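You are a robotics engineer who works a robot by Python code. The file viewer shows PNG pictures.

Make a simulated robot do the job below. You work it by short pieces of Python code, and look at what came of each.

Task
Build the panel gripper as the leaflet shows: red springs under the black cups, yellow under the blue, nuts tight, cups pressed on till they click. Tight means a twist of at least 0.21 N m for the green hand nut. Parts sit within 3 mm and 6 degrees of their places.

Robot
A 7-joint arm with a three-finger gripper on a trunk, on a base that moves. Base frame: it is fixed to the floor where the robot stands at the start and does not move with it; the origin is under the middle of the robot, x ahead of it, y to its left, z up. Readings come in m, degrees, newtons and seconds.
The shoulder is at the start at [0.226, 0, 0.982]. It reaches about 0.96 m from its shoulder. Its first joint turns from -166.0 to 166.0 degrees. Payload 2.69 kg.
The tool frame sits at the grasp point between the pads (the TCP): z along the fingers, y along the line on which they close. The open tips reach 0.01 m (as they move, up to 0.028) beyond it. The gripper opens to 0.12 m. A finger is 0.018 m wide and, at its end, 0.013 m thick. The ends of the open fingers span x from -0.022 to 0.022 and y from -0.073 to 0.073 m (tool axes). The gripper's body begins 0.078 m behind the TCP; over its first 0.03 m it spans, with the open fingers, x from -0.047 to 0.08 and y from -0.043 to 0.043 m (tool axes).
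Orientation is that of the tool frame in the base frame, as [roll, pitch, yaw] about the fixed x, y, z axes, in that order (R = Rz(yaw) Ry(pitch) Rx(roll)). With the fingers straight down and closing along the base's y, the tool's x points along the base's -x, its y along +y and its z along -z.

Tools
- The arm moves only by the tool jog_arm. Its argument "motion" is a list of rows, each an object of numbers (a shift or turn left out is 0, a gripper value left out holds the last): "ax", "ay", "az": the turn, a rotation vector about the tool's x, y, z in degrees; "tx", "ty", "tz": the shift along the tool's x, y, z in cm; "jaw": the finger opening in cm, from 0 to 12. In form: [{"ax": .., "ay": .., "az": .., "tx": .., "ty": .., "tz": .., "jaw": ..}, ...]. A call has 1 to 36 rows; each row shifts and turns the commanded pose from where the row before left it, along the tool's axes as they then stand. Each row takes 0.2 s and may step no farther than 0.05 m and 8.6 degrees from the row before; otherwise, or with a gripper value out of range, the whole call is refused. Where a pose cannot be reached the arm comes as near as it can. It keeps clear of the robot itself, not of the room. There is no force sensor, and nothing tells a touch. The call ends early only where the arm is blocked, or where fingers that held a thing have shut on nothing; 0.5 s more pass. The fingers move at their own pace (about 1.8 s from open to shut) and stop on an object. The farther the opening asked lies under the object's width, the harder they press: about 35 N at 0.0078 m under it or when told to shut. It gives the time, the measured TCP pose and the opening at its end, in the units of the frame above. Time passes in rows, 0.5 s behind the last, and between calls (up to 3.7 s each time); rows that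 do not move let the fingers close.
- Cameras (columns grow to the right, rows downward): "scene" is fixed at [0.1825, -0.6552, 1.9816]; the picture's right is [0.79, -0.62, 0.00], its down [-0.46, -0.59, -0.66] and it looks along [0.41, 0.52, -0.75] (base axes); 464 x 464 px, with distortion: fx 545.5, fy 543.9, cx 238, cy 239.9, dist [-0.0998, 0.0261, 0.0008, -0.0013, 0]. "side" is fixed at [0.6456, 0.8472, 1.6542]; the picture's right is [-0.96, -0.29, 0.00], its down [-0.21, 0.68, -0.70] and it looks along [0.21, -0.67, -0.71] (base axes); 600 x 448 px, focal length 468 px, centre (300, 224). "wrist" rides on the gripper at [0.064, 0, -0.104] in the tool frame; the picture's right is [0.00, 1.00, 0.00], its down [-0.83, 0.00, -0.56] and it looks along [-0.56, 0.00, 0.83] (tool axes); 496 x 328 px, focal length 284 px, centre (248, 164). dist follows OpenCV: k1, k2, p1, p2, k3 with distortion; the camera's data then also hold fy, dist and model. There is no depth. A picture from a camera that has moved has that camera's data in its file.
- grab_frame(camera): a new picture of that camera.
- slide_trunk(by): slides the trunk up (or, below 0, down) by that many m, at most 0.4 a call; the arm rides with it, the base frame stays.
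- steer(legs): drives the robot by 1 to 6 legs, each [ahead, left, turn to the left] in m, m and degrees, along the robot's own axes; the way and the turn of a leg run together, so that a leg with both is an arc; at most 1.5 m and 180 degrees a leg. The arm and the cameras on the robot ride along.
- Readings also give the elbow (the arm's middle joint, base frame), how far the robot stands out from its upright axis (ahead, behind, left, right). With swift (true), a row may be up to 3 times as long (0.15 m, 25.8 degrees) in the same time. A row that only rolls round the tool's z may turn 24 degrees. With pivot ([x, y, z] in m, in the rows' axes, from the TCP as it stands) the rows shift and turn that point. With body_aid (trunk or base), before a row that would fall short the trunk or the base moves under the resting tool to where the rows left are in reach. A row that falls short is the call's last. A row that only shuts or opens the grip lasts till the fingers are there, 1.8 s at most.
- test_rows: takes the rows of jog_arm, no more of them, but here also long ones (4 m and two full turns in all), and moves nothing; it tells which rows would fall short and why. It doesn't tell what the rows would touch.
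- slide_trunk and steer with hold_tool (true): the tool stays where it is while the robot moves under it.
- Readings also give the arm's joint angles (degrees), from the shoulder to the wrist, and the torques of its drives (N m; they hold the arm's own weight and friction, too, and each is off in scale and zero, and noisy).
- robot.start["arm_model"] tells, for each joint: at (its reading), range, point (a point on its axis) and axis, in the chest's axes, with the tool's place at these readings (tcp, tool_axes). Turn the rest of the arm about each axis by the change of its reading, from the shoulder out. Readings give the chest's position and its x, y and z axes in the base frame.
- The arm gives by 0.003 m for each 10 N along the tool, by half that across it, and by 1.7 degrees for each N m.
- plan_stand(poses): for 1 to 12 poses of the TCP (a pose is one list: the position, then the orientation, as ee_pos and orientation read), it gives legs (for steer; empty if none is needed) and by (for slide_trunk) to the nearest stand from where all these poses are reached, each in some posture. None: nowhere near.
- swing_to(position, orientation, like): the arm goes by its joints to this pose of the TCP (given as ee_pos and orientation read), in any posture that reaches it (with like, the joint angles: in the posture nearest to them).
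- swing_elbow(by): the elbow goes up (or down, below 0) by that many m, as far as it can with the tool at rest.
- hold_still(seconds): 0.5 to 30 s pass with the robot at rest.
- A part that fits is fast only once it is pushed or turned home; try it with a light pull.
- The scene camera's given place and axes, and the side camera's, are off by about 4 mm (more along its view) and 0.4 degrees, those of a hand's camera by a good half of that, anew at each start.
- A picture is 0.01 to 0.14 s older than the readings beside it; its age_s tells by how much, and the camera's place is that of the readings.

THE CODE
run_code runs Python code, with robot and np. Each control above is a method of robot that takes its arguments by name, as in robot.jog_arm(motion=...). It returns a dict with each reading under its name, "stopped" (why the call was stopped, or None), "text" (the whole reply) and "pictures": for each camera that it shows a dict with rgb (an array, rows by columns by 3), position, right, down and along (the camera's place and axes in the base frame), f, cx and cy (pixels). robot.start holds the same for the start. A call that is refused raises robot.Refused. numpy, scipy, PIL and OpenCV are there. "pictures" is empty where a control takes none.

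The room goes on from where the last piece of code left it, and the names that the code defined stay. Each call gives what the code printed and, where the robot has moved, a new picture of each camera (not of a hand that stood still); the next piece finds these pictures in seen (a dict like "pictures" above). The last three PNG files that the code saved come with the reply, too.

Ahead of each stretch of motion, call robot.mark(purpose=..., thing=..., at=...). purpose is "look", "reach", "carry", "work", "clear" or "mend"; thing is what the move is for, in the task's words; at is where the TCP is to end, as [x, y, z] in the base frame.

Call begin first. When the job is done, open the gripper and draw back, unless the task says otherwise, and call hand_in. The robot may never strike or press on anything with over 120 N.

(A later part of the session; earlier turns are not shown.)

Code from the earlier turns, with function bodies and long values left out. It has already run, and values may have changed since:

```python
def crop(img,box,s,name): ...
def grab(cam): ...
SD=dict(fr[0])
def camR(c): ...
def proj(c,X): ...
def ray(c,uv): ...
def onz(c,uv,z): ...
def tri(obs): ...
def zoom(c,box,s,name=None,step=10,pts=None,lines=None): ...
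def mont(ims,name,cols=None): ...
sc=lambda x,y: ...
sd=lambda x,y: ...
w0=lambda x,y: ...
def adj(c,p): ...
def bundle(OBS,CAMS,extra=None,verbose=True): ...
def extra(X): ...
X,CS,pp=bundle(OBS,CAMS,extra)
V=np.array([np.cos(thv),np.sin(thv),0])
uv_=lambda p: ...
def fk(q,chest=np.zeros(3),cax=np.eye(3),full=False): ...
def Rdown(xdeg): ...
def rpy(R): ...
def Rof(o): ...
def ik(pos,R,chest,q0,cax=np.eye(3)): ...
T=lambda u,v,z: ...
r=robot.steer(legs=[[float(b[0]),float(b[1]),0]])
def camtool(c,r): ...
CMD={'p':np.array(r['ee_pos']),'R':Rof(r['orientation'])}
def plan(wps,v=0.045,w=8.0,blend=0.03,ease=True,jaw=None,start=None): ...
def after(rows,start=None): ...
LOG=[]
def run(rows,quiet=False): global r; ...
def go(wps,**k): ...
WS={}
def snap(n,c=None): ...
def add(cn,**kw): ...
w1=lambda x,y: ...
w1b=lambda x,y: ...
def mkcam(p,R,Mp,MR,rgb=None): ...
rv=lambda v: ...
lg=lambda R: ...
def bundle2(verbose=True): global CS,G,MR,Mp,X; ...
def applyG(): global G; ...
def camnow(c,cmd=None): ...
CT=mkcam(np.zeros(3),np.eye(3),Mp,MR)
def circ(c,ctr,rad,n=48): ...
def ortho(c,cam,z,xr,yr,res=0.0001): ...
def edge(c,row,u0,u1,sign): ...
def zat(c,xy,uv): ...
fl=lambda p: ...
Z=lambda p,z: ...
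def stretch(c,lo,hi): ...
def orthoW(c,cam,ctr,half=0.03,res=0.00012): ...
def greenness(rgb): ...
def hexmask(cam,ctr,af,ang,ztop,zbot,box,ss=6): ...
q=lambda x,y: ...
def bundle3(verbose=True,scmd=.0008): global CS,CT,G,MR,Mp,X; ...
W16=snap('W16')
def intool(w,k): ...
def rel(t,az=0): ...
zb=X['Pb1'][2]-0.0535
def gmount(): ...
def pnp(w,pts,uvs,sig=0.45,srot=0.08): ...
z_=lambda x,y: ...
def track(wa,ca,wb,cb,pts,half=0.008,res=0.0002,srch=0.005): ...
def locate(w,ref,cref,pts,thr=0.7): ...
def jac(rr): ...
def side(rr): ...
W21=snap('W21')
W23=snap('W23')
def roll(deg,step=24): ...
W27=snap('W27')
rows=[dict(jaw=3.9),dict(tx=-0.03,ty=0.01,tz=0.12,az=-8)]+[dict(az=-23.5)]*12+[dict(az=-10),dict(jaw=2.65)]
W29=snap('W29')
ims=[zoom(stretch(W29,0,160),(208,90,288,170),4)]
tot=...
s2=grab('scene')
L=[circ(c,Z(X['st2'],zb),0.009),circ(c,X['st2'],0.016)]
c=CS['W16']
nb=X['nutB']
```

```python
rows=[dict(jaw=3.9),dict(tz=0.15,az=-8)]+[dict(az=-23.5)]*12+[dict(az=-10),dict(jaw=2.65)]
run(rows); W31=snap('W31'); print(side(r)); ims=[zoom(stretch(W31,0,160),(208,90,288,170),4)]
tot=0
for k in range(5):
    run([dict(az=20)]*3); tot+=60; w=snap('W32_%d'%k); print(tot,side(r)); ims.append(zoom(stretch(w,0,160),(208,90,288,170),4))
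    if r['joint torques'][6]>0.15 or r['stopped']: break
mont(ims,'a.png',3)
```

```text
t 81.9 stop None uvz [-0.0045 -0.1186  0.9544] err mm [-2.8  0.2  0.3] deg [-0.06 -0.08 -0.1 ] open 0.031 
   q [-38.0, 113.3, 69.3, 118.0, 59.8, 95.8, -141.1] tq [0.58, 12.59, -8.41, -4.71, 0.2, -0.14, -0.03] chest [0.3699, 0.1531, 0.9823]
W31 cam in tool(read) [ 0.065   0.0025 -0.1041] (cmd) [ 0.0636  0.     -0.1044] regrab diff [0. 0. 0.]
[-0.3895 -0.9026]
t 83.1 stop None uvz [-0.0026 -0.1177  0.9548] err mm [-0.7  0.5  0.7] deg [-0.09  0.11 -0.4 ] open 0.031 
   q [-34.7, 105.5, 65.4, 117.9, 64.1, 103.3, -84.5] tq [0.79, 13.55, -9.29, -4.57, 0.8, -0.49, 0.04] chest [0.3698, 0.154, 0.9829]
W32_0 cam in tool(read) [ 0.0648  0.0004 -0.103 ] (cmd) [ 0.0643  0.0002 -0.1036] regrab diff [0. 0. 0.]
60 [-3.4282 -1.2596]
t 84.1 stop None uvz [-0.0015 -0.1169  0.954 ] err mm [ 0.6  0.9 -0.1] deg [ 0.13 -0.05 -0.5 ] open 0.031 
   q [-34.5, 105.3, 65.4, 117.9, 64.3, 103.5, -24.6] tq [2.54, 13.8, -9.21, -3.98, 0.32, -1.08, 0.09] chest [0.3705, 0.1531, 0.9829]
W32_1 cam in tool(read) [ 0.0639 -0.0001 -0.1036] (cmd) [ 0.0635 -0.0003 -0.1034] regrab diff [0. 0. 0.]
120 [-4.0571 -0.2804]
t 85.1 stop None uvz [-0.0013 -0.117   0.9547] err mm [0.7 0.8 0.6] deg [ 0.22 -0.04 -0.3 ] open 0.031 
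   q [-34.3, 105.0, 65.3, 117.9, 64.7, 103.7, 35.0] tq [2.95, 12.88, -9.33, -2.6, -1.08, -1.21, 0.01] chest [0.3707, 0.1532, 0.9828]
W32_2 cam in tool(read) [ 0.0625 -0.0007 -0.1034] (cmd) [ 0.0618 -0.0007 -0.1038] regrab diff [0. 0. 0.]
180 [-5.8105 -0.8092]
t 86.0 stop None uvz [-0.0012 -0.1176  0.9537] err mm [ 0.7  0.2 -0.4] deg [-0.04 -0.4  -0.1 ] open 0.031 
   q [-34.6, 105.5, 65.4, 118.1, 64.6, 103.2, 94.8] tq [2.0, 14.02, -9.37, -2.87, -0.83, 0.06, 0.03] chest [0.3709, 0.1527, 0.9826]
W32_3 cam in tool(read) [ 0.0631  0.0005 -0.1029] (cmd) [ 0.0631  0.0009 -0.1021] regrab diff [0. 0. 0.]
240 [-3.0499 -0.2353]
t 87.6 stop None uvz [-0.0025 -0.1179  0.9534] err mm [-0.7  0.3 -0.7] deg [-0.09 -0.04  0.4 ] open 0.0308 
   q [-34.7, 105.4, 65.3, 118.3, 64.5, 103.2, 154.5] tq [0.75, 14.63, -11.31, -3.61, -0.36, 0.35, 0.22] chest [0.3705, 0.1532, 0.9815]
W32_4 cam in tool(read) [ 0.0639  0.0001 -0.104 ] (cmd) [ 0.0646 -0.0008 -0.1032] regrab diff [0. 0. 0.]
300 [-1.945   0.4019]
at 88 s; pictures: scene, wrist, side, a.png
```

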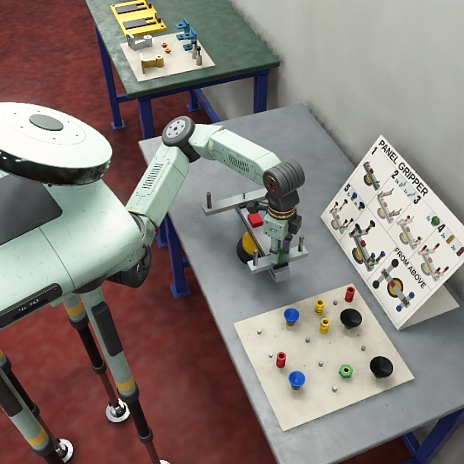

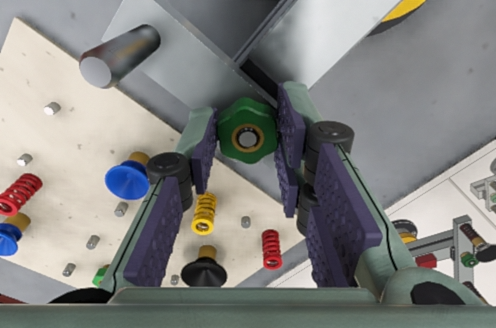

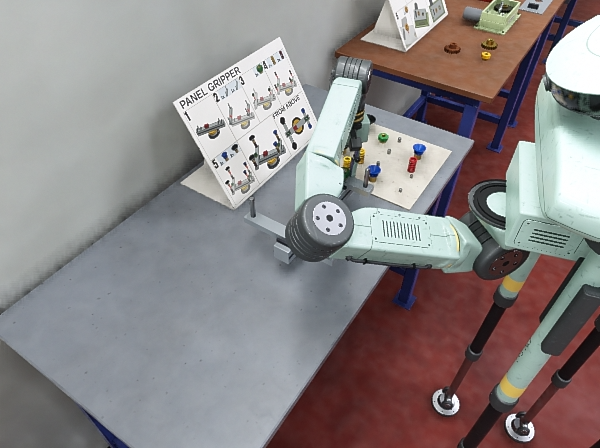

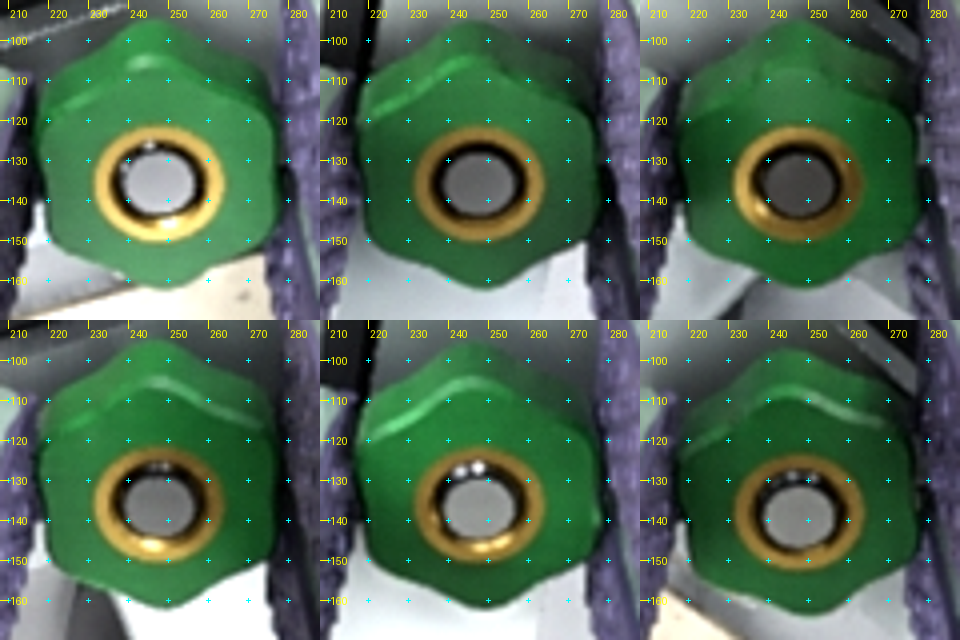

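```python
ims=[zoom(stretch(WS['W32_4'],0,160),(208,90,288,170),5)]
for k in range(2):
    run(([dict(jaw=2.0)] if k==0 else [])+[dict(az=7)]); w=snap('W33_%d'%k); print(side(r)); ims.append(zoom(stretch(w,0,160),(208,90,288,170),5))
    if r['joint torques'][6]>0.38 or r['stopped']: break
mont(ims,'a.png',3)
print(np.mean([l[1]['joint torques'][6] for l in LOG[:15]]),np.std([l[1]['joint torques'][6] for l in LOG[:15]]))
```

```text
t 88.6 stop None uvz [-0.0025 -0.1179  0.9534] err mm [-0.7  0.3 -0.7] deg [ 0.13 -0.06  0.7 ] open 0.0308 
   q [-34.0, 104.3, 64.8, 118.1, 65.0, 104.5, 160.6] tq [0.8, 15.05, -11.64, -4.42, 0.26, -0.14, 0.46] chest [0.3702, 0.1534, 0.9817]
W33_0 cam in tool(read) [ 0.0636 -0.     -0.1041] (cmd) [ 0.064  -0.0015 -0.1035] regrab diff [0. 0. 0.]
[ 0.6496 -1.0507]
-0.03333333333333333 0.04948624949305502
at 89 s; pictures: scene, wrist, side, a.png
```

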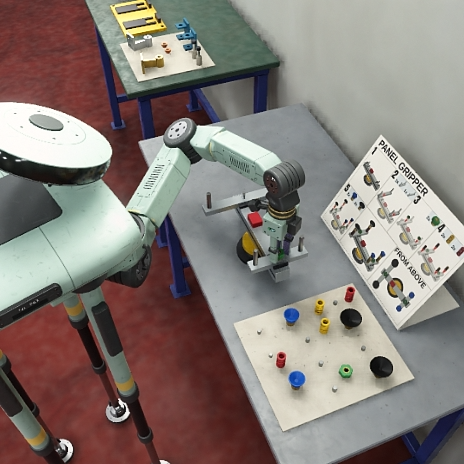

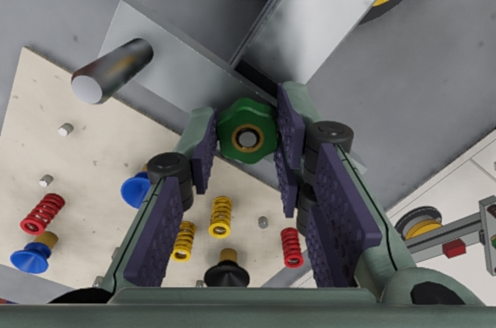

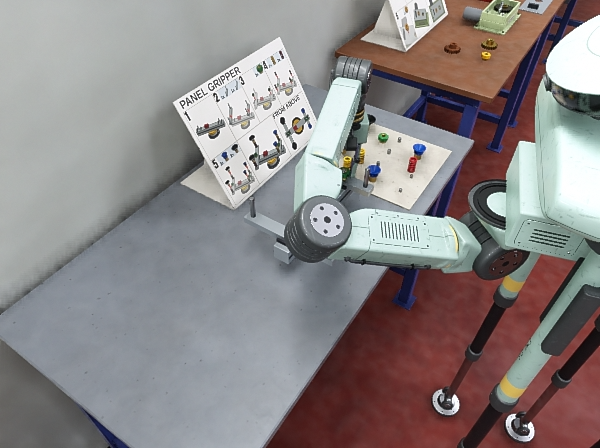

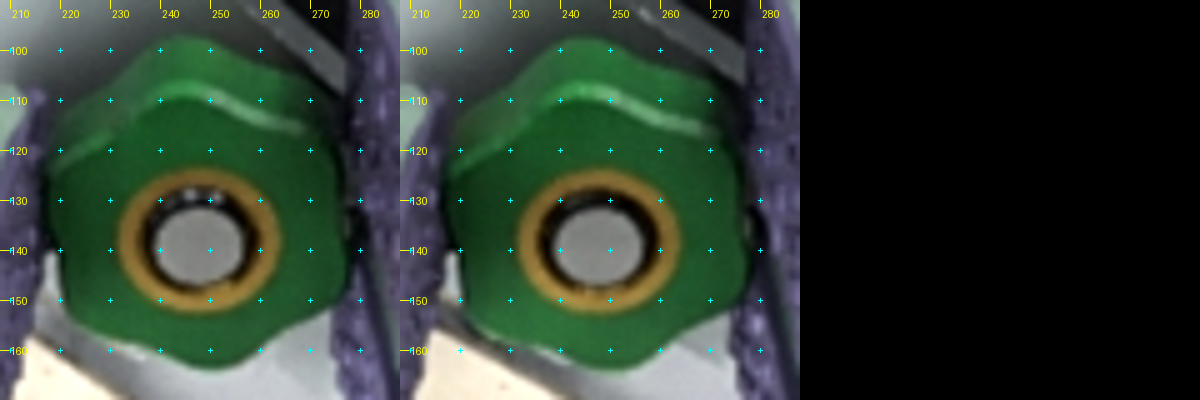

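```python
for c,rr in LOG[:18]+LOG[-1:]: print(uv_(np.array(rr['ee_pos'])).round(3),'elbow',uv_(np.array(rr['elbow'])).round(3),rr['joint angles'])
gN=Z(X['nutB'],0.860); RN=Rdown(261); y0=np.degrees(np.arctan2(CMD['R'][1,0],CMD['R'][0,0])); print(y0)
rows=plan([(Z(CMD['p'],1.02),Rdown(y0+15),0.03),(T(0.02,-0.30,1.0),Rdown(195)),(Z(gN,0.94),Rdown(245)),(Z(gN,0.892),RN,0.03)],blend=0.04,w=8.5)
t=robot.test_rows(motion=rows); print({k:v for k,v in t.items() if k!='pictures'})
print(r['text'])
```

```text
[-0.19  -0.247  1.092] elbow [-0.068  0.048  1.162] [-4.9, 115.6, 44.2, 115.7, 43.2, 113.2, 48.1]
[-0.052  0.07   0.998] elbow [-0.314  0.289  1.122] [-69.9, 110.1, 58.6, 120.2, 55.7, 104.6, 78.6]
[-0.144  0.395  0.904] elbow [-0.486  0.294  1.077] [-99.4, 104.8, 78.8, 101.3, 73.2, 97.7, 101.3]
[-0.143  0.389  0.852] elbow [-0.49   0.301  1.056] [-99.9, 101.2, 82.9, 105.0, 77.4, 93.8, 99.7]
[0.047 0.111 0.979] elbow [-0.255  0.28   1.109] [-59.7, 108.9, 69.2, 103.5, 66.0, 104.5, 145.2]
[0.047 0.112 0.97 ] elbow [-0.258  0.282  1.106] [-60.0, 108.3, 69.7, 104.4, 66.6, 103.9, 145.0]
[0.047 0.113 1.013] elbow [-0.253  0.274  1.126] [-59.1, 111.2, 66.9, 99.9, 63.8, 107.3, 146.6]
[0.185 0.281 0.896] elbow [-0.175  0.249  1.09 ] [-45.3, 108.1, 94.9, 60.7, 71.8, 94.6, 78.3]
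[0.184 0.281 0.854] elbow [-0.175  0.257  1.071] [-46.5, 105.1, 96.4, 64.1, 73.6, 90.9, 76.7]
[ 0.043 -0.119  0.98 ] elbow [-0.138  0.187  1.146] [-34.1, 115.2, 71.5, 107.6, 60.4, 98.3, 115.9]
[ 0.044 -0.118  0.939] elbow [-0.131  0.19   1.125] [-34.1, 112.3, 75.1, 111.3, 64.1, 94.8, 114.6]
[ 0.044 -0.118  1.012] elbow [-0.145  0.18   1.158] [-33.5, 117.5, 69.3, 103.7, 58.0, 101.3, 117.2]
[ 0.042 -0.363  0.893] elbow [-0.035 -0.009  1.112] [5.0, 111.2, 88.4, 93.2, 68.7, 90.4, -50.7]
[ 0.04 -0.36  0.86] elbow [-0.032 -0.004  1.098] [4.5, 109.0, 90.5, 95.5, 71.1, 87.7, -50.4]
[ 0.    -0.117  1.024] elbow [-0.165  0.193  1.178] [-38.4, 119.7, 64.7, 110.1, 53.2, 100.4, -156.2]
[-0.003 -0.119  0.981] elbow [-0.167  0.2    1.161] [-38.8, 117.5, 68.2, 115.4, 55.8, 95.6, -158.0]
[-0.003 -0.118  0.973] elbow [-0.16   0.204  1.155] [-38.9, 116.5, 68.5, 116.3, 56.8, 95.4, -158.4]
[-0.004 -0.118  0.968] elbow [-0.159  0.206  1.152] [-39.1, 116.1, 69.1, 117.1, 57.4, 94.6, -158.5]
[-0.003 -0.118  0.953] elbow [-0.121  0.209  1.087] [-34.0, 104.3, 64.8, 118.1, 65.0, 104.5, 160.6]
107.30000000000017
{'stopped': None, 'text': 'every row is in reach', 'every row is in reach': ''}
clock: 88.6
ee_pos: [0.8007, -0.0319, 0.9534]
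orientation: [179.9, -0.1, 108.0]
opening: 0.0308
joint angles: [-34.0, 104.3, 64.8, 118.1, 65.0, 104.5, 160.6]
joint torques: [0.8, 15.05, -11.64, -4.42, 0.26, -0.14, 0.46]
elbow: [0.7795, 0.3151, 1.0866]
joints allow a turn about the tool's z of: [10.0, -340.0]
trunk travel left (down, up): [-0.559, 0.054]
robot x, y, heading: [0.2453, 0.1551, -0.9]
stands out: [0.622, 0.306, 0.306, 0.306]
chest position: [0.3702, 0.1534, 0.9817]
chest axes: [[0.9999, -0.016, -0.0005], [0.016, 0.9999, 0.0002], [0.0005, -0.0002, 1.0]]
at 89 s; pictures: scene, wrist, side
```

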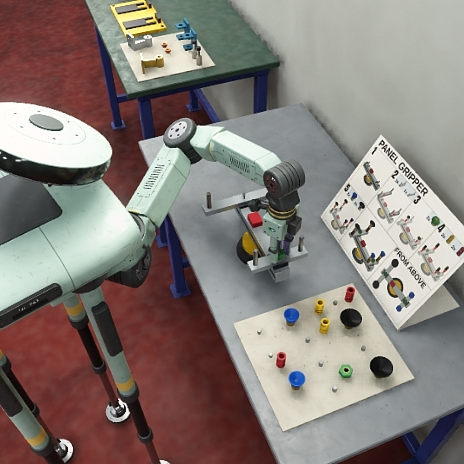

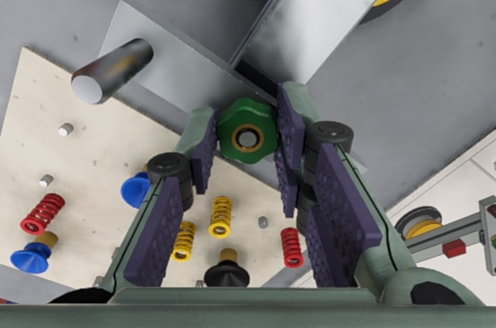

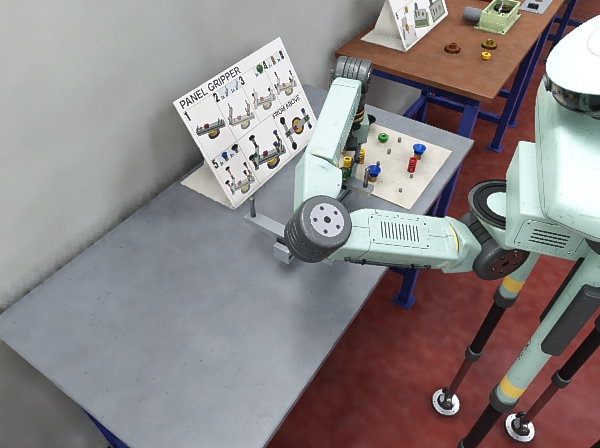

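```python
robot.mark(purpose='clear',thing='green hand nut',at=fl(CMD['p']+[0,0,0.05]))
run([dict(jaw=3.9)]); W34=snap('W34'); z0=r['chest position'][2]
r=robot.slide_trunk(by=0.05); print(r['text'])
CMD['p']=CMD['p']+[0,0,0.05]; print((np.array(r['ee_pos'])-CMD['p'])*1000)
rows=plan([(Z(CMD['p'],1.02)-0.04*V,Rdown(y0+15)),(T(0.02,-0.30,1.0),Rdown(195)),(Z(gN,0.94),Rdown(245)),(Z(gN,0.892),RN,0.03)],blend=0.04,w=8.5)
tt=robot.test_rows(motion=rows+[dict(tz=3.2)])['text']; print(len(rows),tt)
if 'every row' in tt and np.linalg.norm(np.array(r['ee_pos'])-CMD['p'])<0.006:
    robot.mark(purpose='reach',thing='second green hand nut',at=fl(gN))
    run(rows); W35=snap('W35'); print('elbow',uv_(np.array(r['elbow'])))
    zoom(W35,(0,0,496,328),2.8,'a.png',step=20,pts=proj(camnow(W35),np.array(list(X.values()))))
    zoom(W35,(200,60,300,160),9,'c.png')
```

```text
t 89.9 stop None uvz [-0.002  -0.1187  0.9543] err mm [-0.4 -0.6  0.2] deg [ 0.13 -0.07 -0.  ] open 0.0385 
   q [-33.8, 104.3, 64.7, 117.9, 65.0, 104.7, 161.1] tq [0.66, 13.44, -8.41, -3.12, 0.1, -0.09, -0.1] chest [0.37, 0.1535, 0.9817]
W34 cam in tool(read) [ 0.0644  0.0006 -0.1039] (cmd) [ 0.0638 -0.0001 -0.1042] regrab diff [0. 0. 0.]
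clock: 91.1
ee_pos: [0.8019, -0.0313, 1.0033]
orientation: [179.9, -0.1, 107.3]
opening: 0.0385
joint angles: [-33.9, 104.6, 64.6, 117.8, 64.7, 104.6, 161.2]
joint torques: [1.24, 14.48, -8.74, -3.72, -0.05, 0.08, -0.06]
elbow: [0.774, 0.3124, 1.1364]
trunk travel left (down, up): [-0.609, 0.004]
robot x, y, heading: [0.2454, 0.155, -0.9]
stands out: [0.622, 0.306, 0.306, 0.306]
chest position: [0.3717, 0.1537, 1.0309]
chest axes: [[0.9999, -0.0161, -0.0002], [0.0161, 0.9999, 0.0], [0.0002, 0.0, 1.0]]
[ 0.5364  0.9394 -0.8   ]
20 every row is in reach
t 95.7 stop None uvz [ 0.031  -0.4307  0.8935] err mm [-3.   0.5  1.5] deg [ 0.33  0.15 -0.1 ] open 0.0385 
   q [16.4, 109.2, 96.6, 86.3, 70.2, 85.3, -2.6] tq [0.37, 19.96, -9.9, -2.84, 0.0, -0.06, -0.01] chest [0.3687, 0.1534, 1.0326]
W35 cam in tool(read) [ 0.0625 -0.0017 -0.1029] (cmd) [ 0.063   0.001  -0.1041] regrab diff [0. 0. 0.]
elbow [-0.031  -0.0776  1.1479]
at 96 s; pictures: scene, wrist, side, a.png, c.png
```

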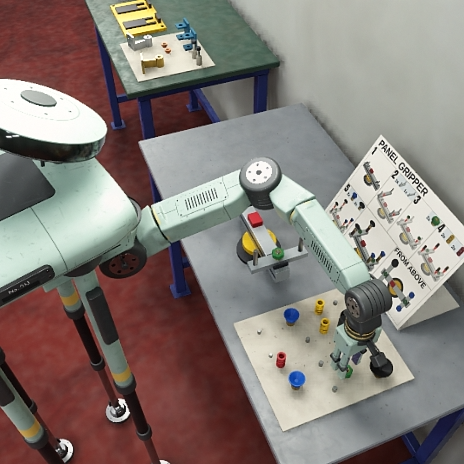

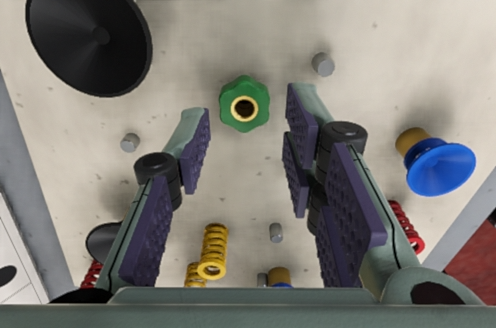

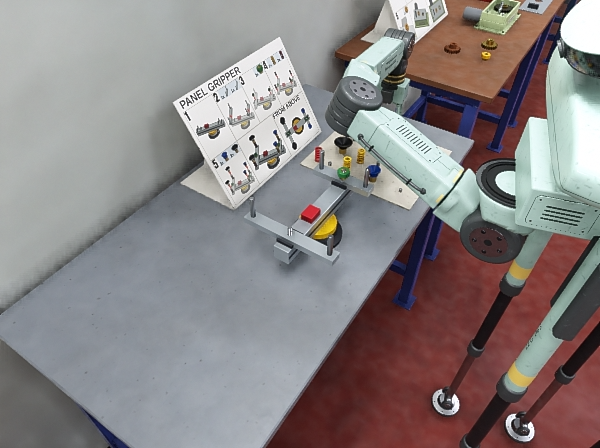

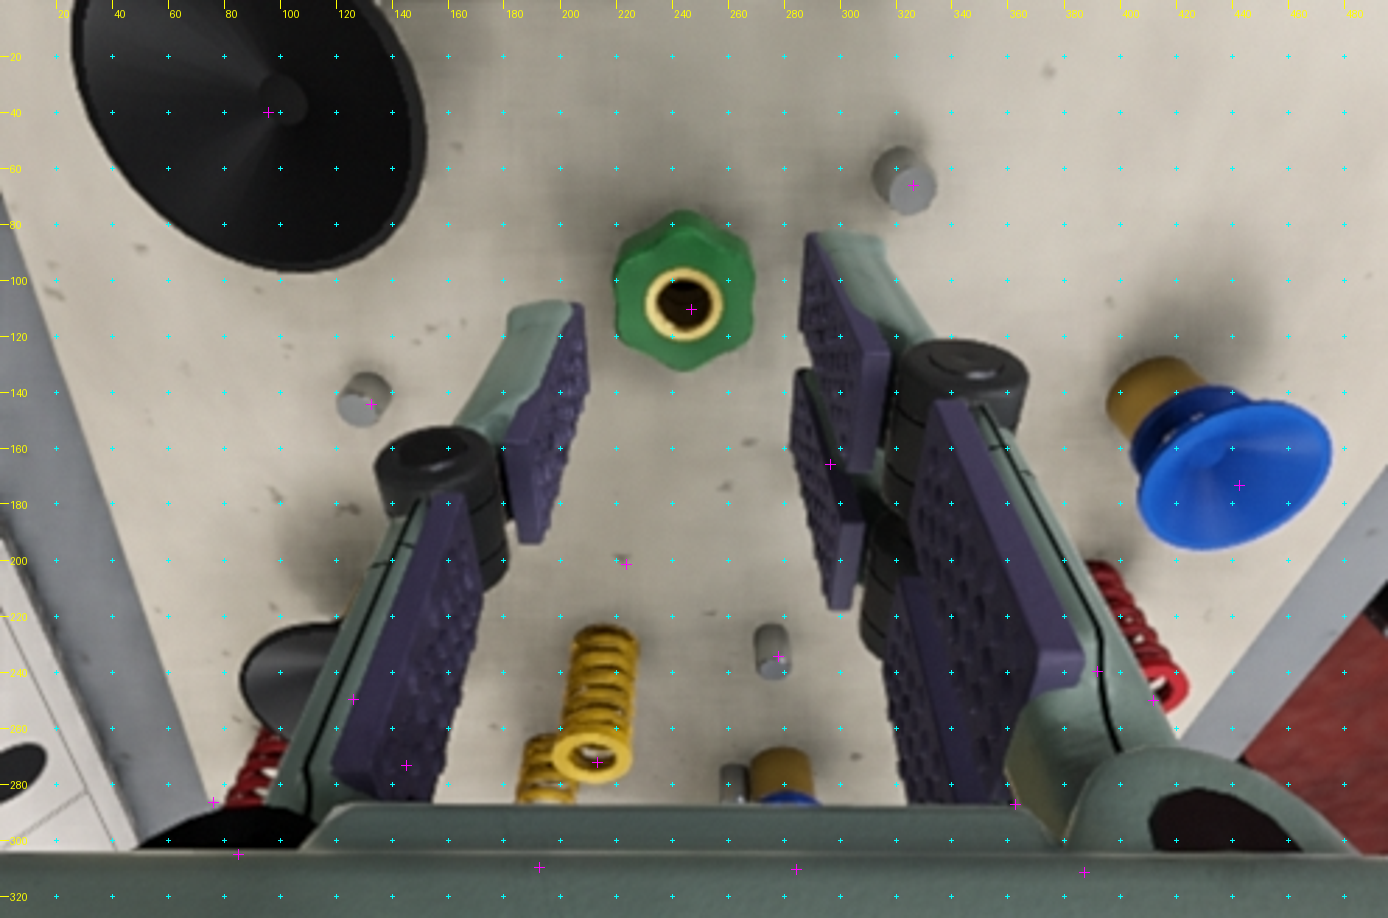

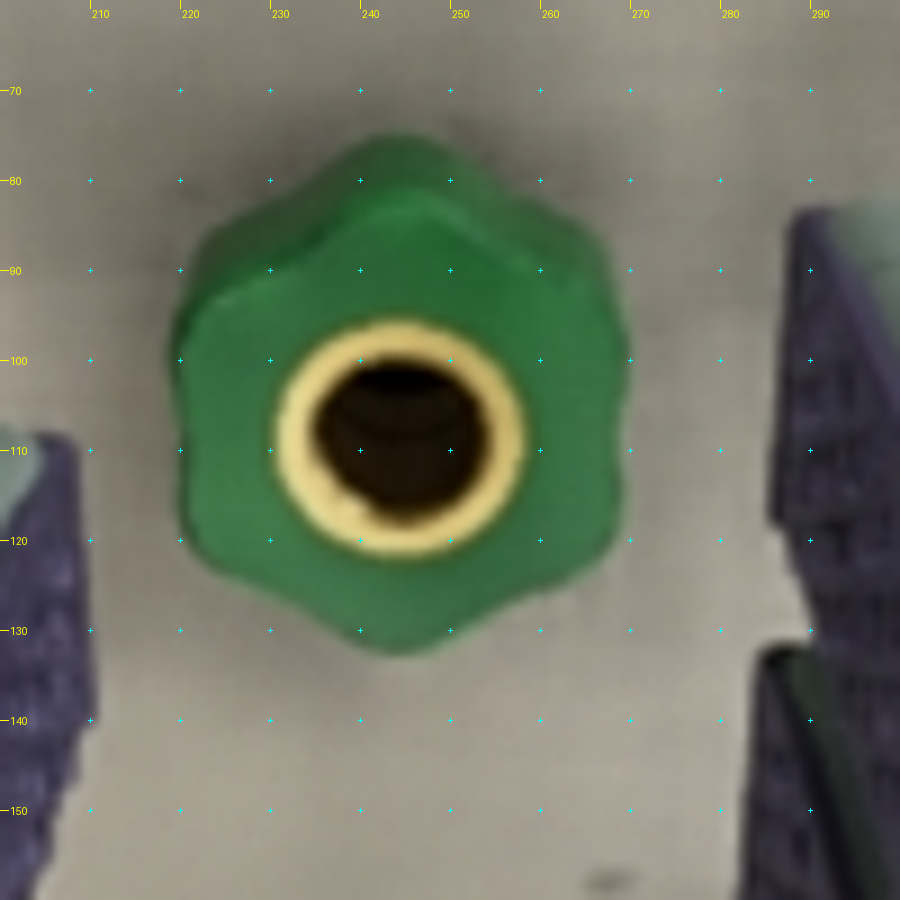

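```python
gN=Z(rel([-0.2,-1.5,0])[0],0.8595)
run(plan([(gN,RN)],v=0.016)+[dict(jaw=2.0)]); W36=snap('W36')
hN=Z(X['st1'],1.022); RH=Rdown(163.3+270)
rows=plan([(Z(gN,0.89),RN,0.02),(Z(gN,1.0)+0.06*V,Rdown(295)),(T(0.01,-0.2,1.035),Rdown(340)),(Z(hN,1.035)-0.07*V,Rdown(412)),(hN,RH,0.03)],blend=0.035,w=8.5)
tt=robot.test_rows(motion=rows+[dict(tz=6.5)])['text']; print(len(rows),tt)
if 'every row' in tt and abs(r['opening']-0.031)<0.002:
    robot.mark(purpose='carry',thing='second green hand nut',at=fl(Z(hN,0.96)))
    run(rows); W37=snap('W37')
    zoom(W37,(0,0,496,328),2.8,'a.png',step=20,pts=proj(camnow(W37),np.array(list(X.values()))))
    mont([zoom(W37,(200,35,300,170),7,pts=proj(camnow(W37),X['st1'])),zoom(W37,(50,50,130,135),5),zoom(W37,(360,50,440,135),5)],'b.png')
```

```text
t 97.7 stop None uvz [ 0.0345 -0.4304  0.8599] err mm [-1.1 -0.1  0.4] deg [-0.06 -0.39 -0.2 ] open 0.0306 
   q [16.5, 107.0, 98.7, 87.4, 72.8, 82.5, -3.2] tq [0.87, 19.65, -10.03, -2.94, -0.06, -0.13, -0.05] chest [0.3688, 0.1534, 1.0326]
W36 cam in tool(read) [ 0.0647 -0.0013 -0.1034] (cmd) [ 0.065   0.0007 -0.1038] regrab diff [0. 0. 0.]
24 every row is in reach
t 103.0 stop None uvz [0.     0.1104 1.0237] err mm [-0.8 -2.3  1.7] deg [-0.1   0.03 -0.2 ] open 0.0306 
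   q [-68.8, 112.8, 68.4, 112.4, 60.3, 99.5, -124.6] tq [0.79, 13.6, -8.35, -4.08, 0.07, -0.14, -0.1] chest [0.3687, 0.1533, 1.0321]
W37 cam in tool(read) [ 0.0629 -0.0005 -0.1047] (cmd) [ 0.0607 -0.0004 -0.1063] regrab diff [0. 0. 0.]
at 103 s; pictures: scene, wrist, side, a.png
```

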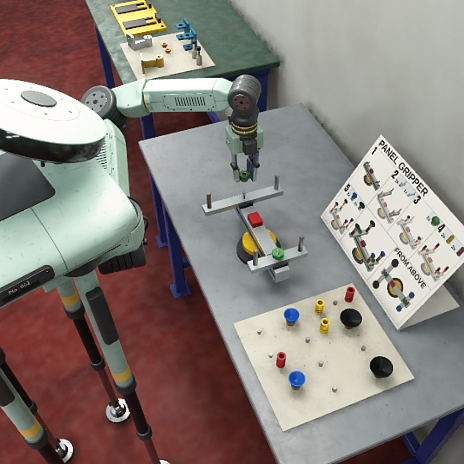

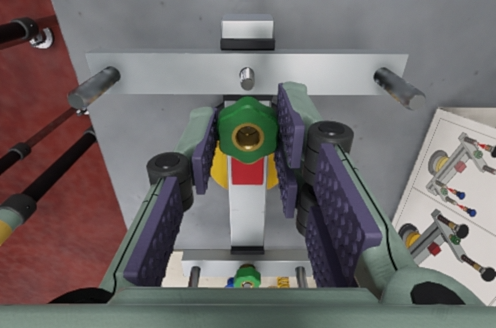

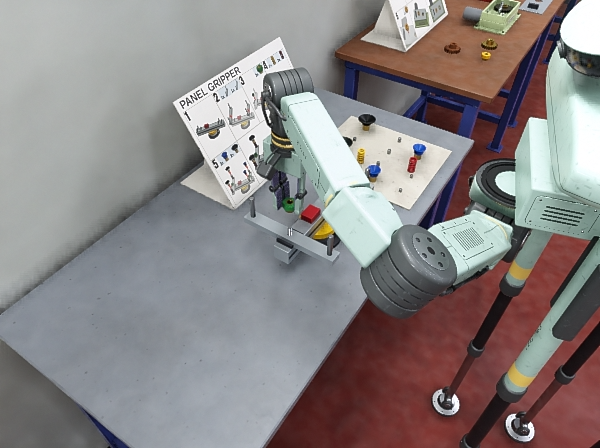

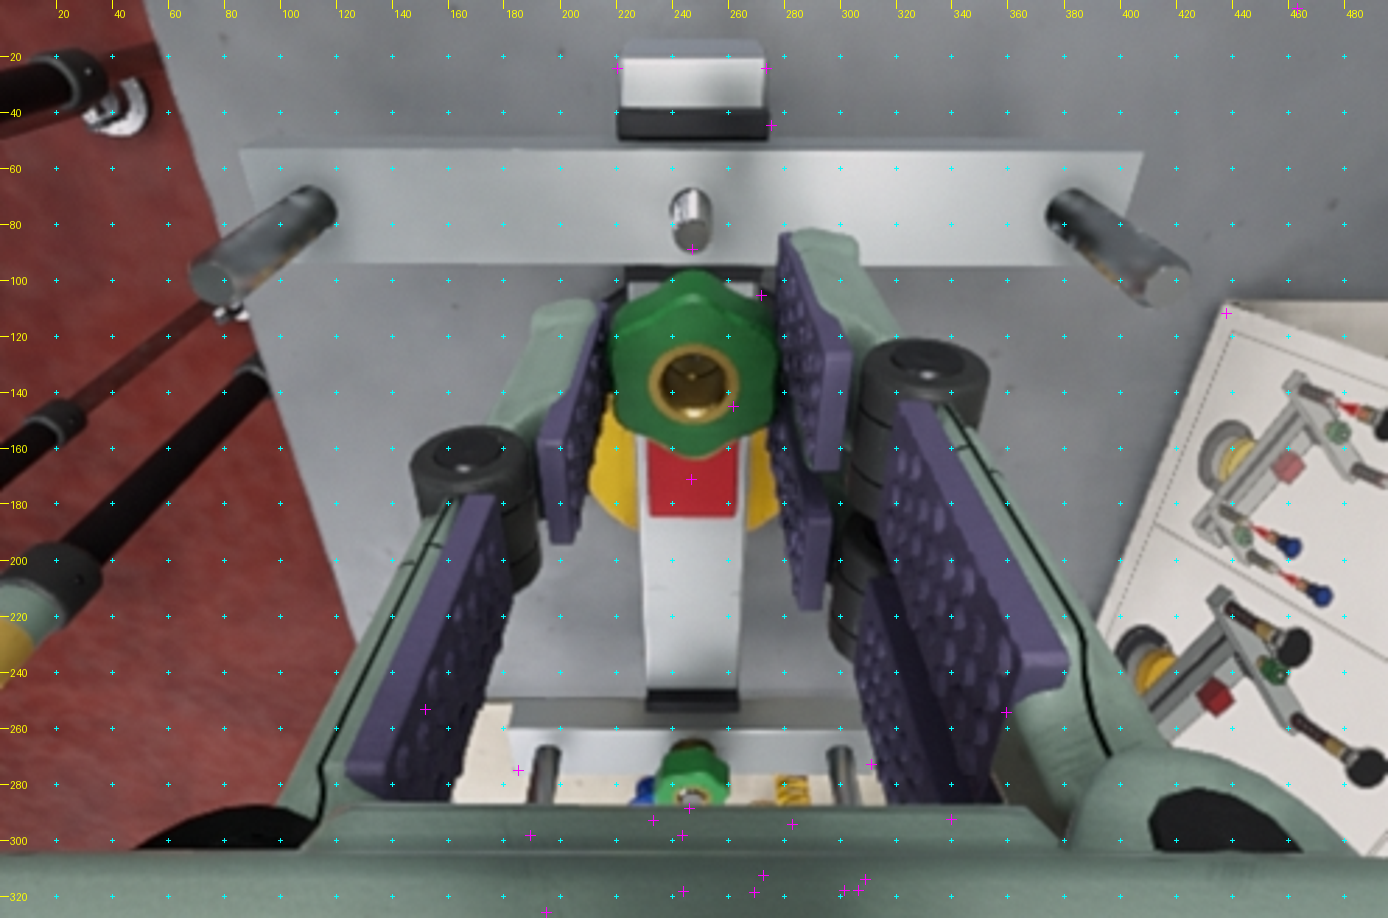

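```python
o={'st1':q(692,236),'bc2':q(619,58),'bc3':q(768,58),'rib1':q(770,110),'lf':q(1228,301)}
p,R=pnp(W37,[X[k] for k in o],list(o.values())); c37=mkcam(p,R,Mp,MR)
s=R.T@(onz(c37,q(692,236),X['st1'][2])-p); n=onz(CT,q(694,384),0.014); print(s,n)
F1={'la':onz(c37,q(240,148),zb),'lb':onz(c37,q(1145,152),zb),'ra':onz(c37,q(617,110),0.9112),'rb':onz(c37,q(770,110),0.9112),'Pa2':onz(c37,q(214,283),0.9721),'Pa1':onz(c37,q(1167,287),0.9721),'b2':onz(c37,q(312,205),zb),'b1':onz(c37,q(1072,208),zb),'lf':onz(c37,q(1228,301),0.8228)}
print({k:uv_(v) for k,v in F1.items()},uv_(onz(CS['W8'],q(688,526),0.9721)))
d=(s-n)*1000
go([rel([d[0]-0.5,d[1],(s[2]-0.0405)*1000])],v=0.02); W38=snap('W38')
p,R=locate(W38,W37,c37,list(F1.values())); ST=onz(c37,q(692,236),X['st1'][2]); print(R.T@(ST-p),n)
c38=mkcam(p,R,Mp,MR)
zoom(W38,(0,10,496,190),2.8,'a.png',step=20,pts=proj(c38,np.array(list(F1.values()))),lines=[circ(c38,Z(ST,zb),0.005)])
```

```text
pnp d [-0.2  0.   0.6] [-0.01  0.03 -0.06] res [ 0.6  0.1 -0.3 -0.4 -0.6 -0.9  0.5  1.  -0.3  0.6]
[ 0.0026 -0.0002  0.0846] [0.0001 0.0005 0.014 ]
{'la': array([-0.1148,  0.1289,  0.9186]), 'lb': array([0.1147, 0.1272, 0.9186]), 'ra': array([-0.0194,  0.1362,  0.9112]), 'rb': array([0.0197, 0.1361, 0.9112]), 'Pa2': array([-0.0996,  0.1139,  0.9721]), 'Pa1': array([0.0988, 0.1124, 0.9721]), 'b2': array([-0.1005,  0.1145,  0.9186]), 'b1': array([0.0998, 0.1131, 0.9186]), 'lf': array([0.2184, 0.0469, 0.8228])} [0.099  0.1123 0.9721]
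t 104.2 stop None uvz [-0.0014  0.1139  0.9794] err mm [-1.1 -0.5  1.5] deg [-0.19  0.06 -0.2 ] open 0.0306 
   q [-69.7, 110.0, 72.7, 116.3, 64.3, 95.6, -125.1] tq [0.81, 13.7, -8.83, -3.46, 0.03, -0.18, -0.13] chest [0.3688, 0.1534, 1.0321]
W38 cam in tool(read) [ 0.0647  0.0006 -0.1029] (cmd) [ 0.0642 -0.0001 -0.1042] regrab diff [0. 0. 0.]
[0.5, 0.98, 0.98, 0.84, 0.57, 0.66, 0.96, 0.98, 0.66]
pnp d [ 1.   0.  -0.2] [-0.    0.01  0.  ] res [-0.1 -0.4  0.1  0.4  0.   6.3 -0.2 -0.6  0.2 -0.1]
[-0.0013  0.0002  0.0396] [0.0001 0.0005 0.014 ]
at 104 s; pictures: scene, wrist, side, a.png
```

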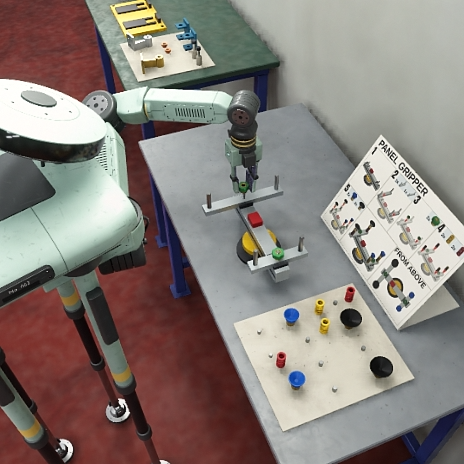

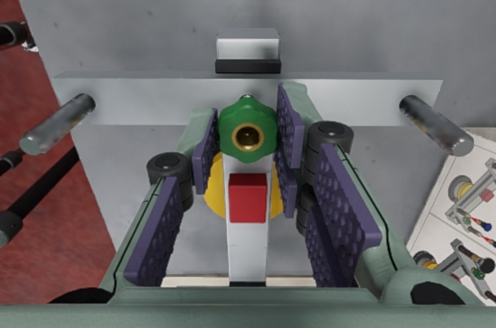

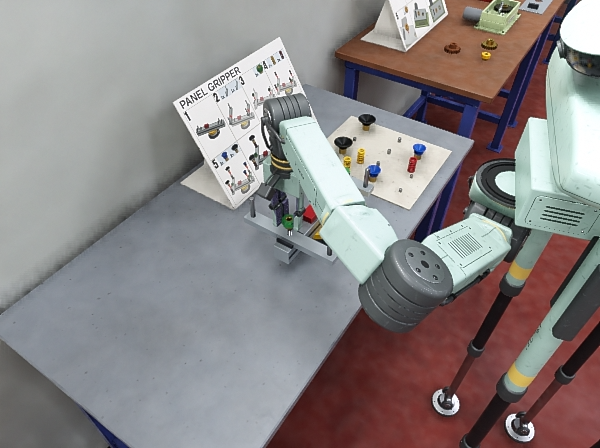

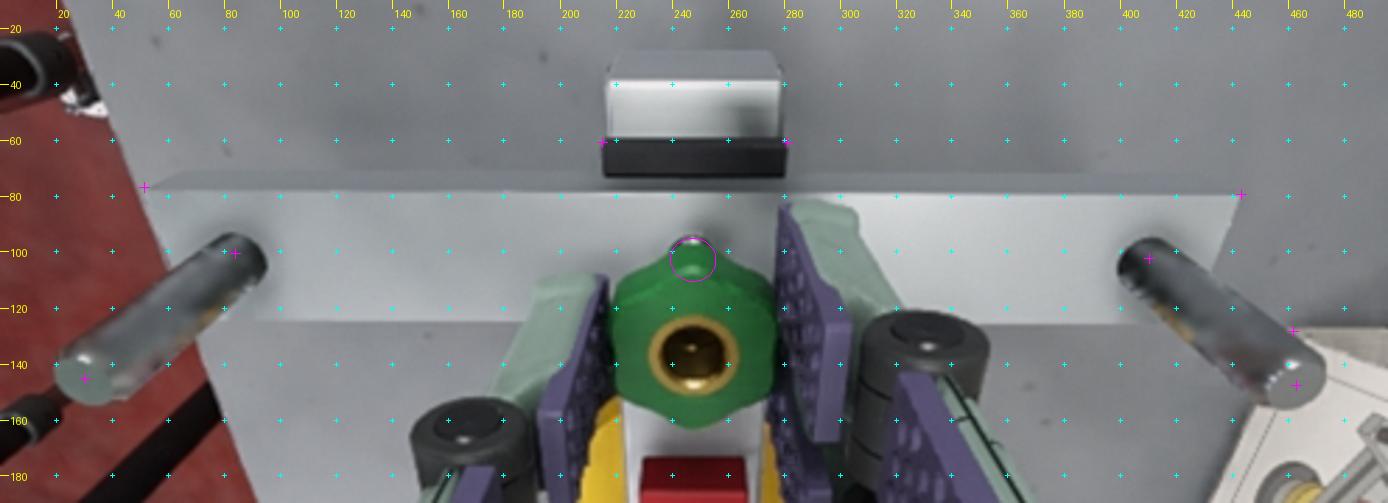

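```python
FQ=[F1[k] for k in ('lb','ra','Pa2','Pa1','b2','b1')]+[X['bc2'],X['bc3']]
run([dict(tx=-0.13,ty=-0.02,tz=0.08),dict(tz=0.17),dict(tz=0.3),dict(tz=0.35)]); W39=snap('W39')
p,R=locate(W39,W38,c38,FQ); s=R.T@(ST-p); print(s,side(r)); c39=mkcam(p,R,Mp,MR)
if s[2]<0.032:
    c=np.clip(side(r)*0.015,-.06,.06)
    run([dict(tx=float(c[0]),ty=float(c[1]),tz=0.4),dict(tz=0.5),dict(tz=0.35)]); W40=snap('W40')
    p,R=locate(W40,W39,c39,FQ); s=R.T@(ST-p); print(s,side(r))
    mont([zoom(stretch(w,0,200),(208,90,288,170),6) for w in (W21,W40)],'a.png')
```

```text
t 105.3 stop None uvz [-0.0005  0.1118  0.9718] err mm [-0.2 -1.7  2.9] deg [-0.1   0.03 -0.2 ] open 0.0306 
   q [-69.7, 109.5, 73.7, 117.2, 65.1, 94.7, -125.5] tq [1.03, 13.26, -8.94, -3.48, 0.07, -0.24, -0.07] chest [0.3688, 0.1534, 1.0321]
W39 cam in tool(read) [ 0.0645 -0.0012 -0.1027] (cmd) [ 0.063  -0.0008 -0.1055] regrab diff [0. 0. 0.]
[0.99, 1.0, 0.91, 0.93, 0.98, 0.98, 1.0, 0.99]
pnp d [ 0.1  1.3 -1.7] [-0.01 -0.03 -0.08] res [ 0.2 -0.   0.2  0.1 -0.1 -0.4 -0.1  0.2 -0.1  0.1 -0.1 -0.   0.2 -0.1 -0.1  0.1]
[-0.0002  0.0005  0.0304] [ 0.0026 -0.785 ]
t 106.1 stop None uvz [-0.0012  0.1121  0.96  ] err mm [-0.7 -1.2  3.6] deg [-0.32 -0.01 -0.3 ] open 0.0306 
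   q [-69.8, 108.7, 74.7, 118.1, 66.1, 93.6, -125.6] tq [-1.78, 12.33, -5.87, -2.47, 0.24, 1.43, -0.02] chest [0.3687, 0.153, 1.0322]
W40 cam in tool(read) [ 0.0638 -0.0009 -0.1035] (cmd) [ 0.063  -0.0011 -0.1068] regrab diff [0. 0. 0.]
[0.99, 0.99, 0.5, 0.57, 0.98, 0.98, 0.99, 0.99]
pnp d [ 0.6  0.3 -0.4] [ 0.   -0.01  0.  ] res [ 0.  -0.2 -0.2  0.1  0.1 -0.  -0.1  0.2 -0.2  0.   0.4 -0.1]
[0.0004 0.0004 0.0199] [-4.1807  3.958 ]
at 106 s; pictures: scene, wrist, side, a.png
```

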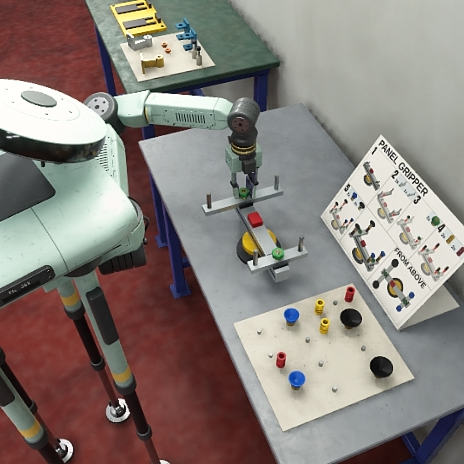

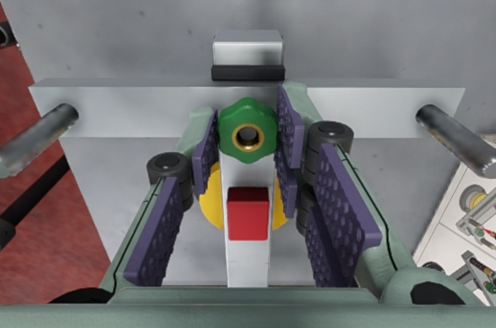

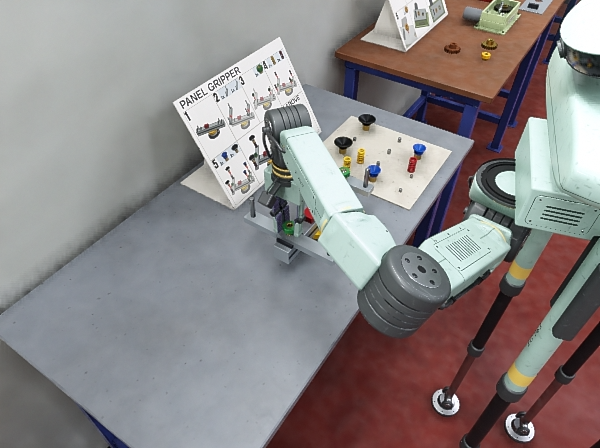

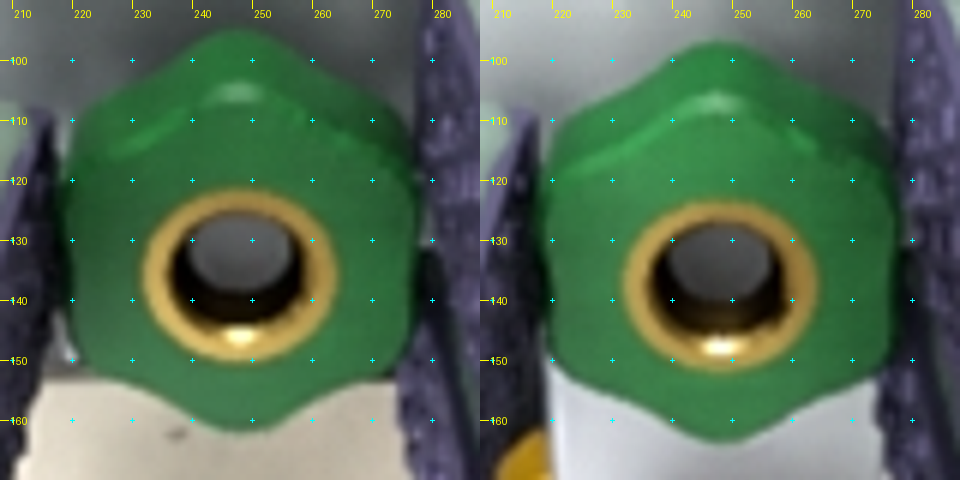

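```python
robot.mark(purpose='work',thing='second green hand nut',at=fl(Z(CMD['p'],0.954)))
def stroke(deg,t=(0,0,0)):
    s=np.sign(deg); rest=abs(deg)-8.5-12; n=int(np.ceil(rest/23.9))
    return [dict(tx=float(t[0]),ty=float(t[1]),tz=float(t[2]),az=float(s*8.5))]+[dict(az=float(s*rest/n))]*n+[dict(az=float(s*12))]
rows=stroke(293,(-0.05,0.05,0.08)); print(robot.test_rows(motion=rows)['text'])
run(rows); W41=snap('W41'); print(side(r)); TOT=293
mont([zoom(stretch(w,0,200),(228,115,268,157),10) for w in (W40,W41,W23)],'a.png')
```

```text
every row is in reach
t 109.3 stop None uvz [-0.0008  0.112   0.9584] err mm [-0.7 -0.8  2.8] deg [-0.35 -0.1   0.3 ] open 0.0306 
   q [-66.9, 100.0, 70.3, 118.2, 71.4, 101.9, 163.4] tq [-0.35, 13.25, -6.97, -2.28, 0.5, 0.77, -0.01] chest [0.3685, 0.1531, 1.0328]
W41 cam in tool(read) [ 0.0632 -0.0002 -0.1035] (cmd) [ 0.0638 -0.0012 -0.106 ] regrab diff [0. 0. 0.]
[-2.428  -2.9343]
at 109 s; pictures: scene, wrist, side, a.png
```

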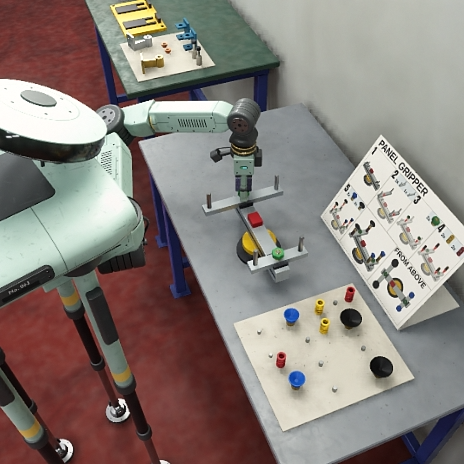

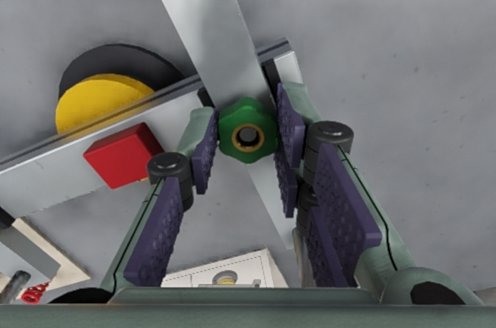

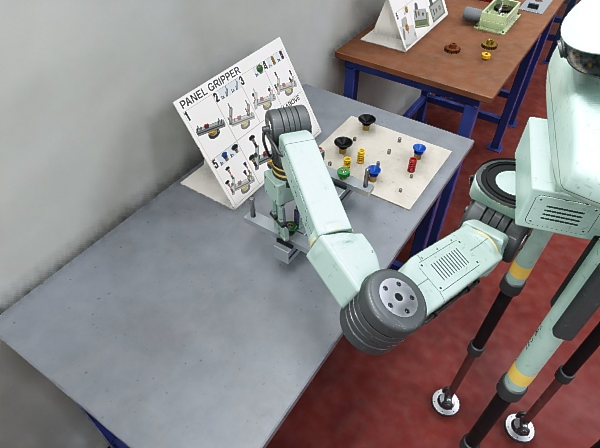

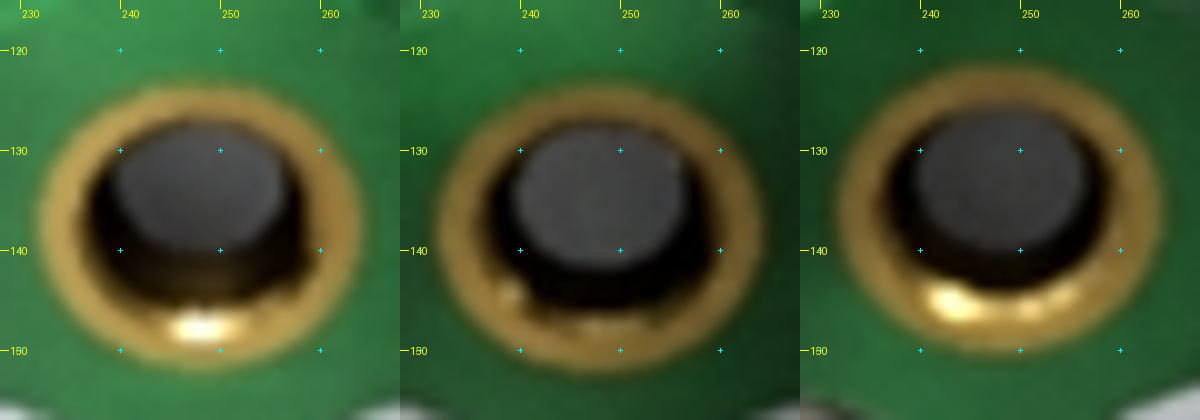

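```python
ims=[]
for k in range(3):
    c=np.clip(side(r)*0.008,-.04,.04)
    rows=[dict(jaw=3.9)]+stroke(-300,(c[0],c[1],-0.12 if k==0 else 0.02))+[dict(jaw=2.65)]+stroke(300,(0,0,0.1))
    tt=robot.test_rows(motion=rows)['text']
    if 'every row' not in tt: print(tt); break
    run(rows); TOT+=300; w=snap('W42_%d'%k); print(TOT,side(r)); ims.append(zoom(stretch(w,0,200),(208,90,288,170),5.5))
    if r['joint torques'][6]>0.15 or r['stopped']: break
mont(ims,'a.png')
```

```text
t 117.0 stop None uvz [-0.0013  0.1133  0.9558] err mm [-0.8  0.9 -0. ] deg [-0.22  0.05 -0.4 ] open 0.0306 
   q [-67.0, 100.1, 70.7, 118.3, 71.4, 101.6, 164.1] tq [-0.23, 15.47, -9.11, -3.09, 0.92, 0.27, -0.04] chest [0.3686, 0.1532, 1.0329]
W42_0 cam in tool(read) [ 0.0626 -0.0003 -0.1037] (cmd) [ 0.064   0.0007 -0.1036] regrab diff [0. 0. 0.]
593 [-0.2098 -3.9402]
t 124.4 stop None uvz [-0.001   0.1132  0.9555] err mm [-0.4  1.   0.9] deg [-0.28 -0.03 -0.2 ] open 0.0306 
   q [-67.4, 101.1, 71.2, 118.4, 70.9, 100.5, 164.2] tq [0.37, 14.79, -8.78, -3.5, 0.69, 0.41, 0.06] chest [0.3685, 0.1532, 1.0324]
W42_1 cam in tool(read) [ 0.0629 -0.0007 -0.1029] (cmd) [ 0.0641  0.0004 -0.1036] regrab diff [0. 0. 0.]
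893 [-0.9681 -3.2217]
t 132.1 stop None uvz [-0.0011  0.112   0.9526] err mm [-0.7  0.1 -0.8] deg [-0.06 -0.08 -0.1 ] open 0.0306 
   q [-66.1, 98.0, 69.7, 118.5, 72.8, 103.7, 162.9] tq [0.45, 14.65, -8.7, -2.32, -0.15, 0.71, 0.04] chest [0.3689, 0.1533, 1.0325]
W42_2 cam in tool(read) [ 0.0616 -0.0006 -0.1053] (cmd) [ 0.0624 -0.0008 -0.1044] regrab diff [0. 0. 0.]
1193 [-2.9231 -0.4933]
at 132 s; pictures: scene, wrist, side, a.png
```

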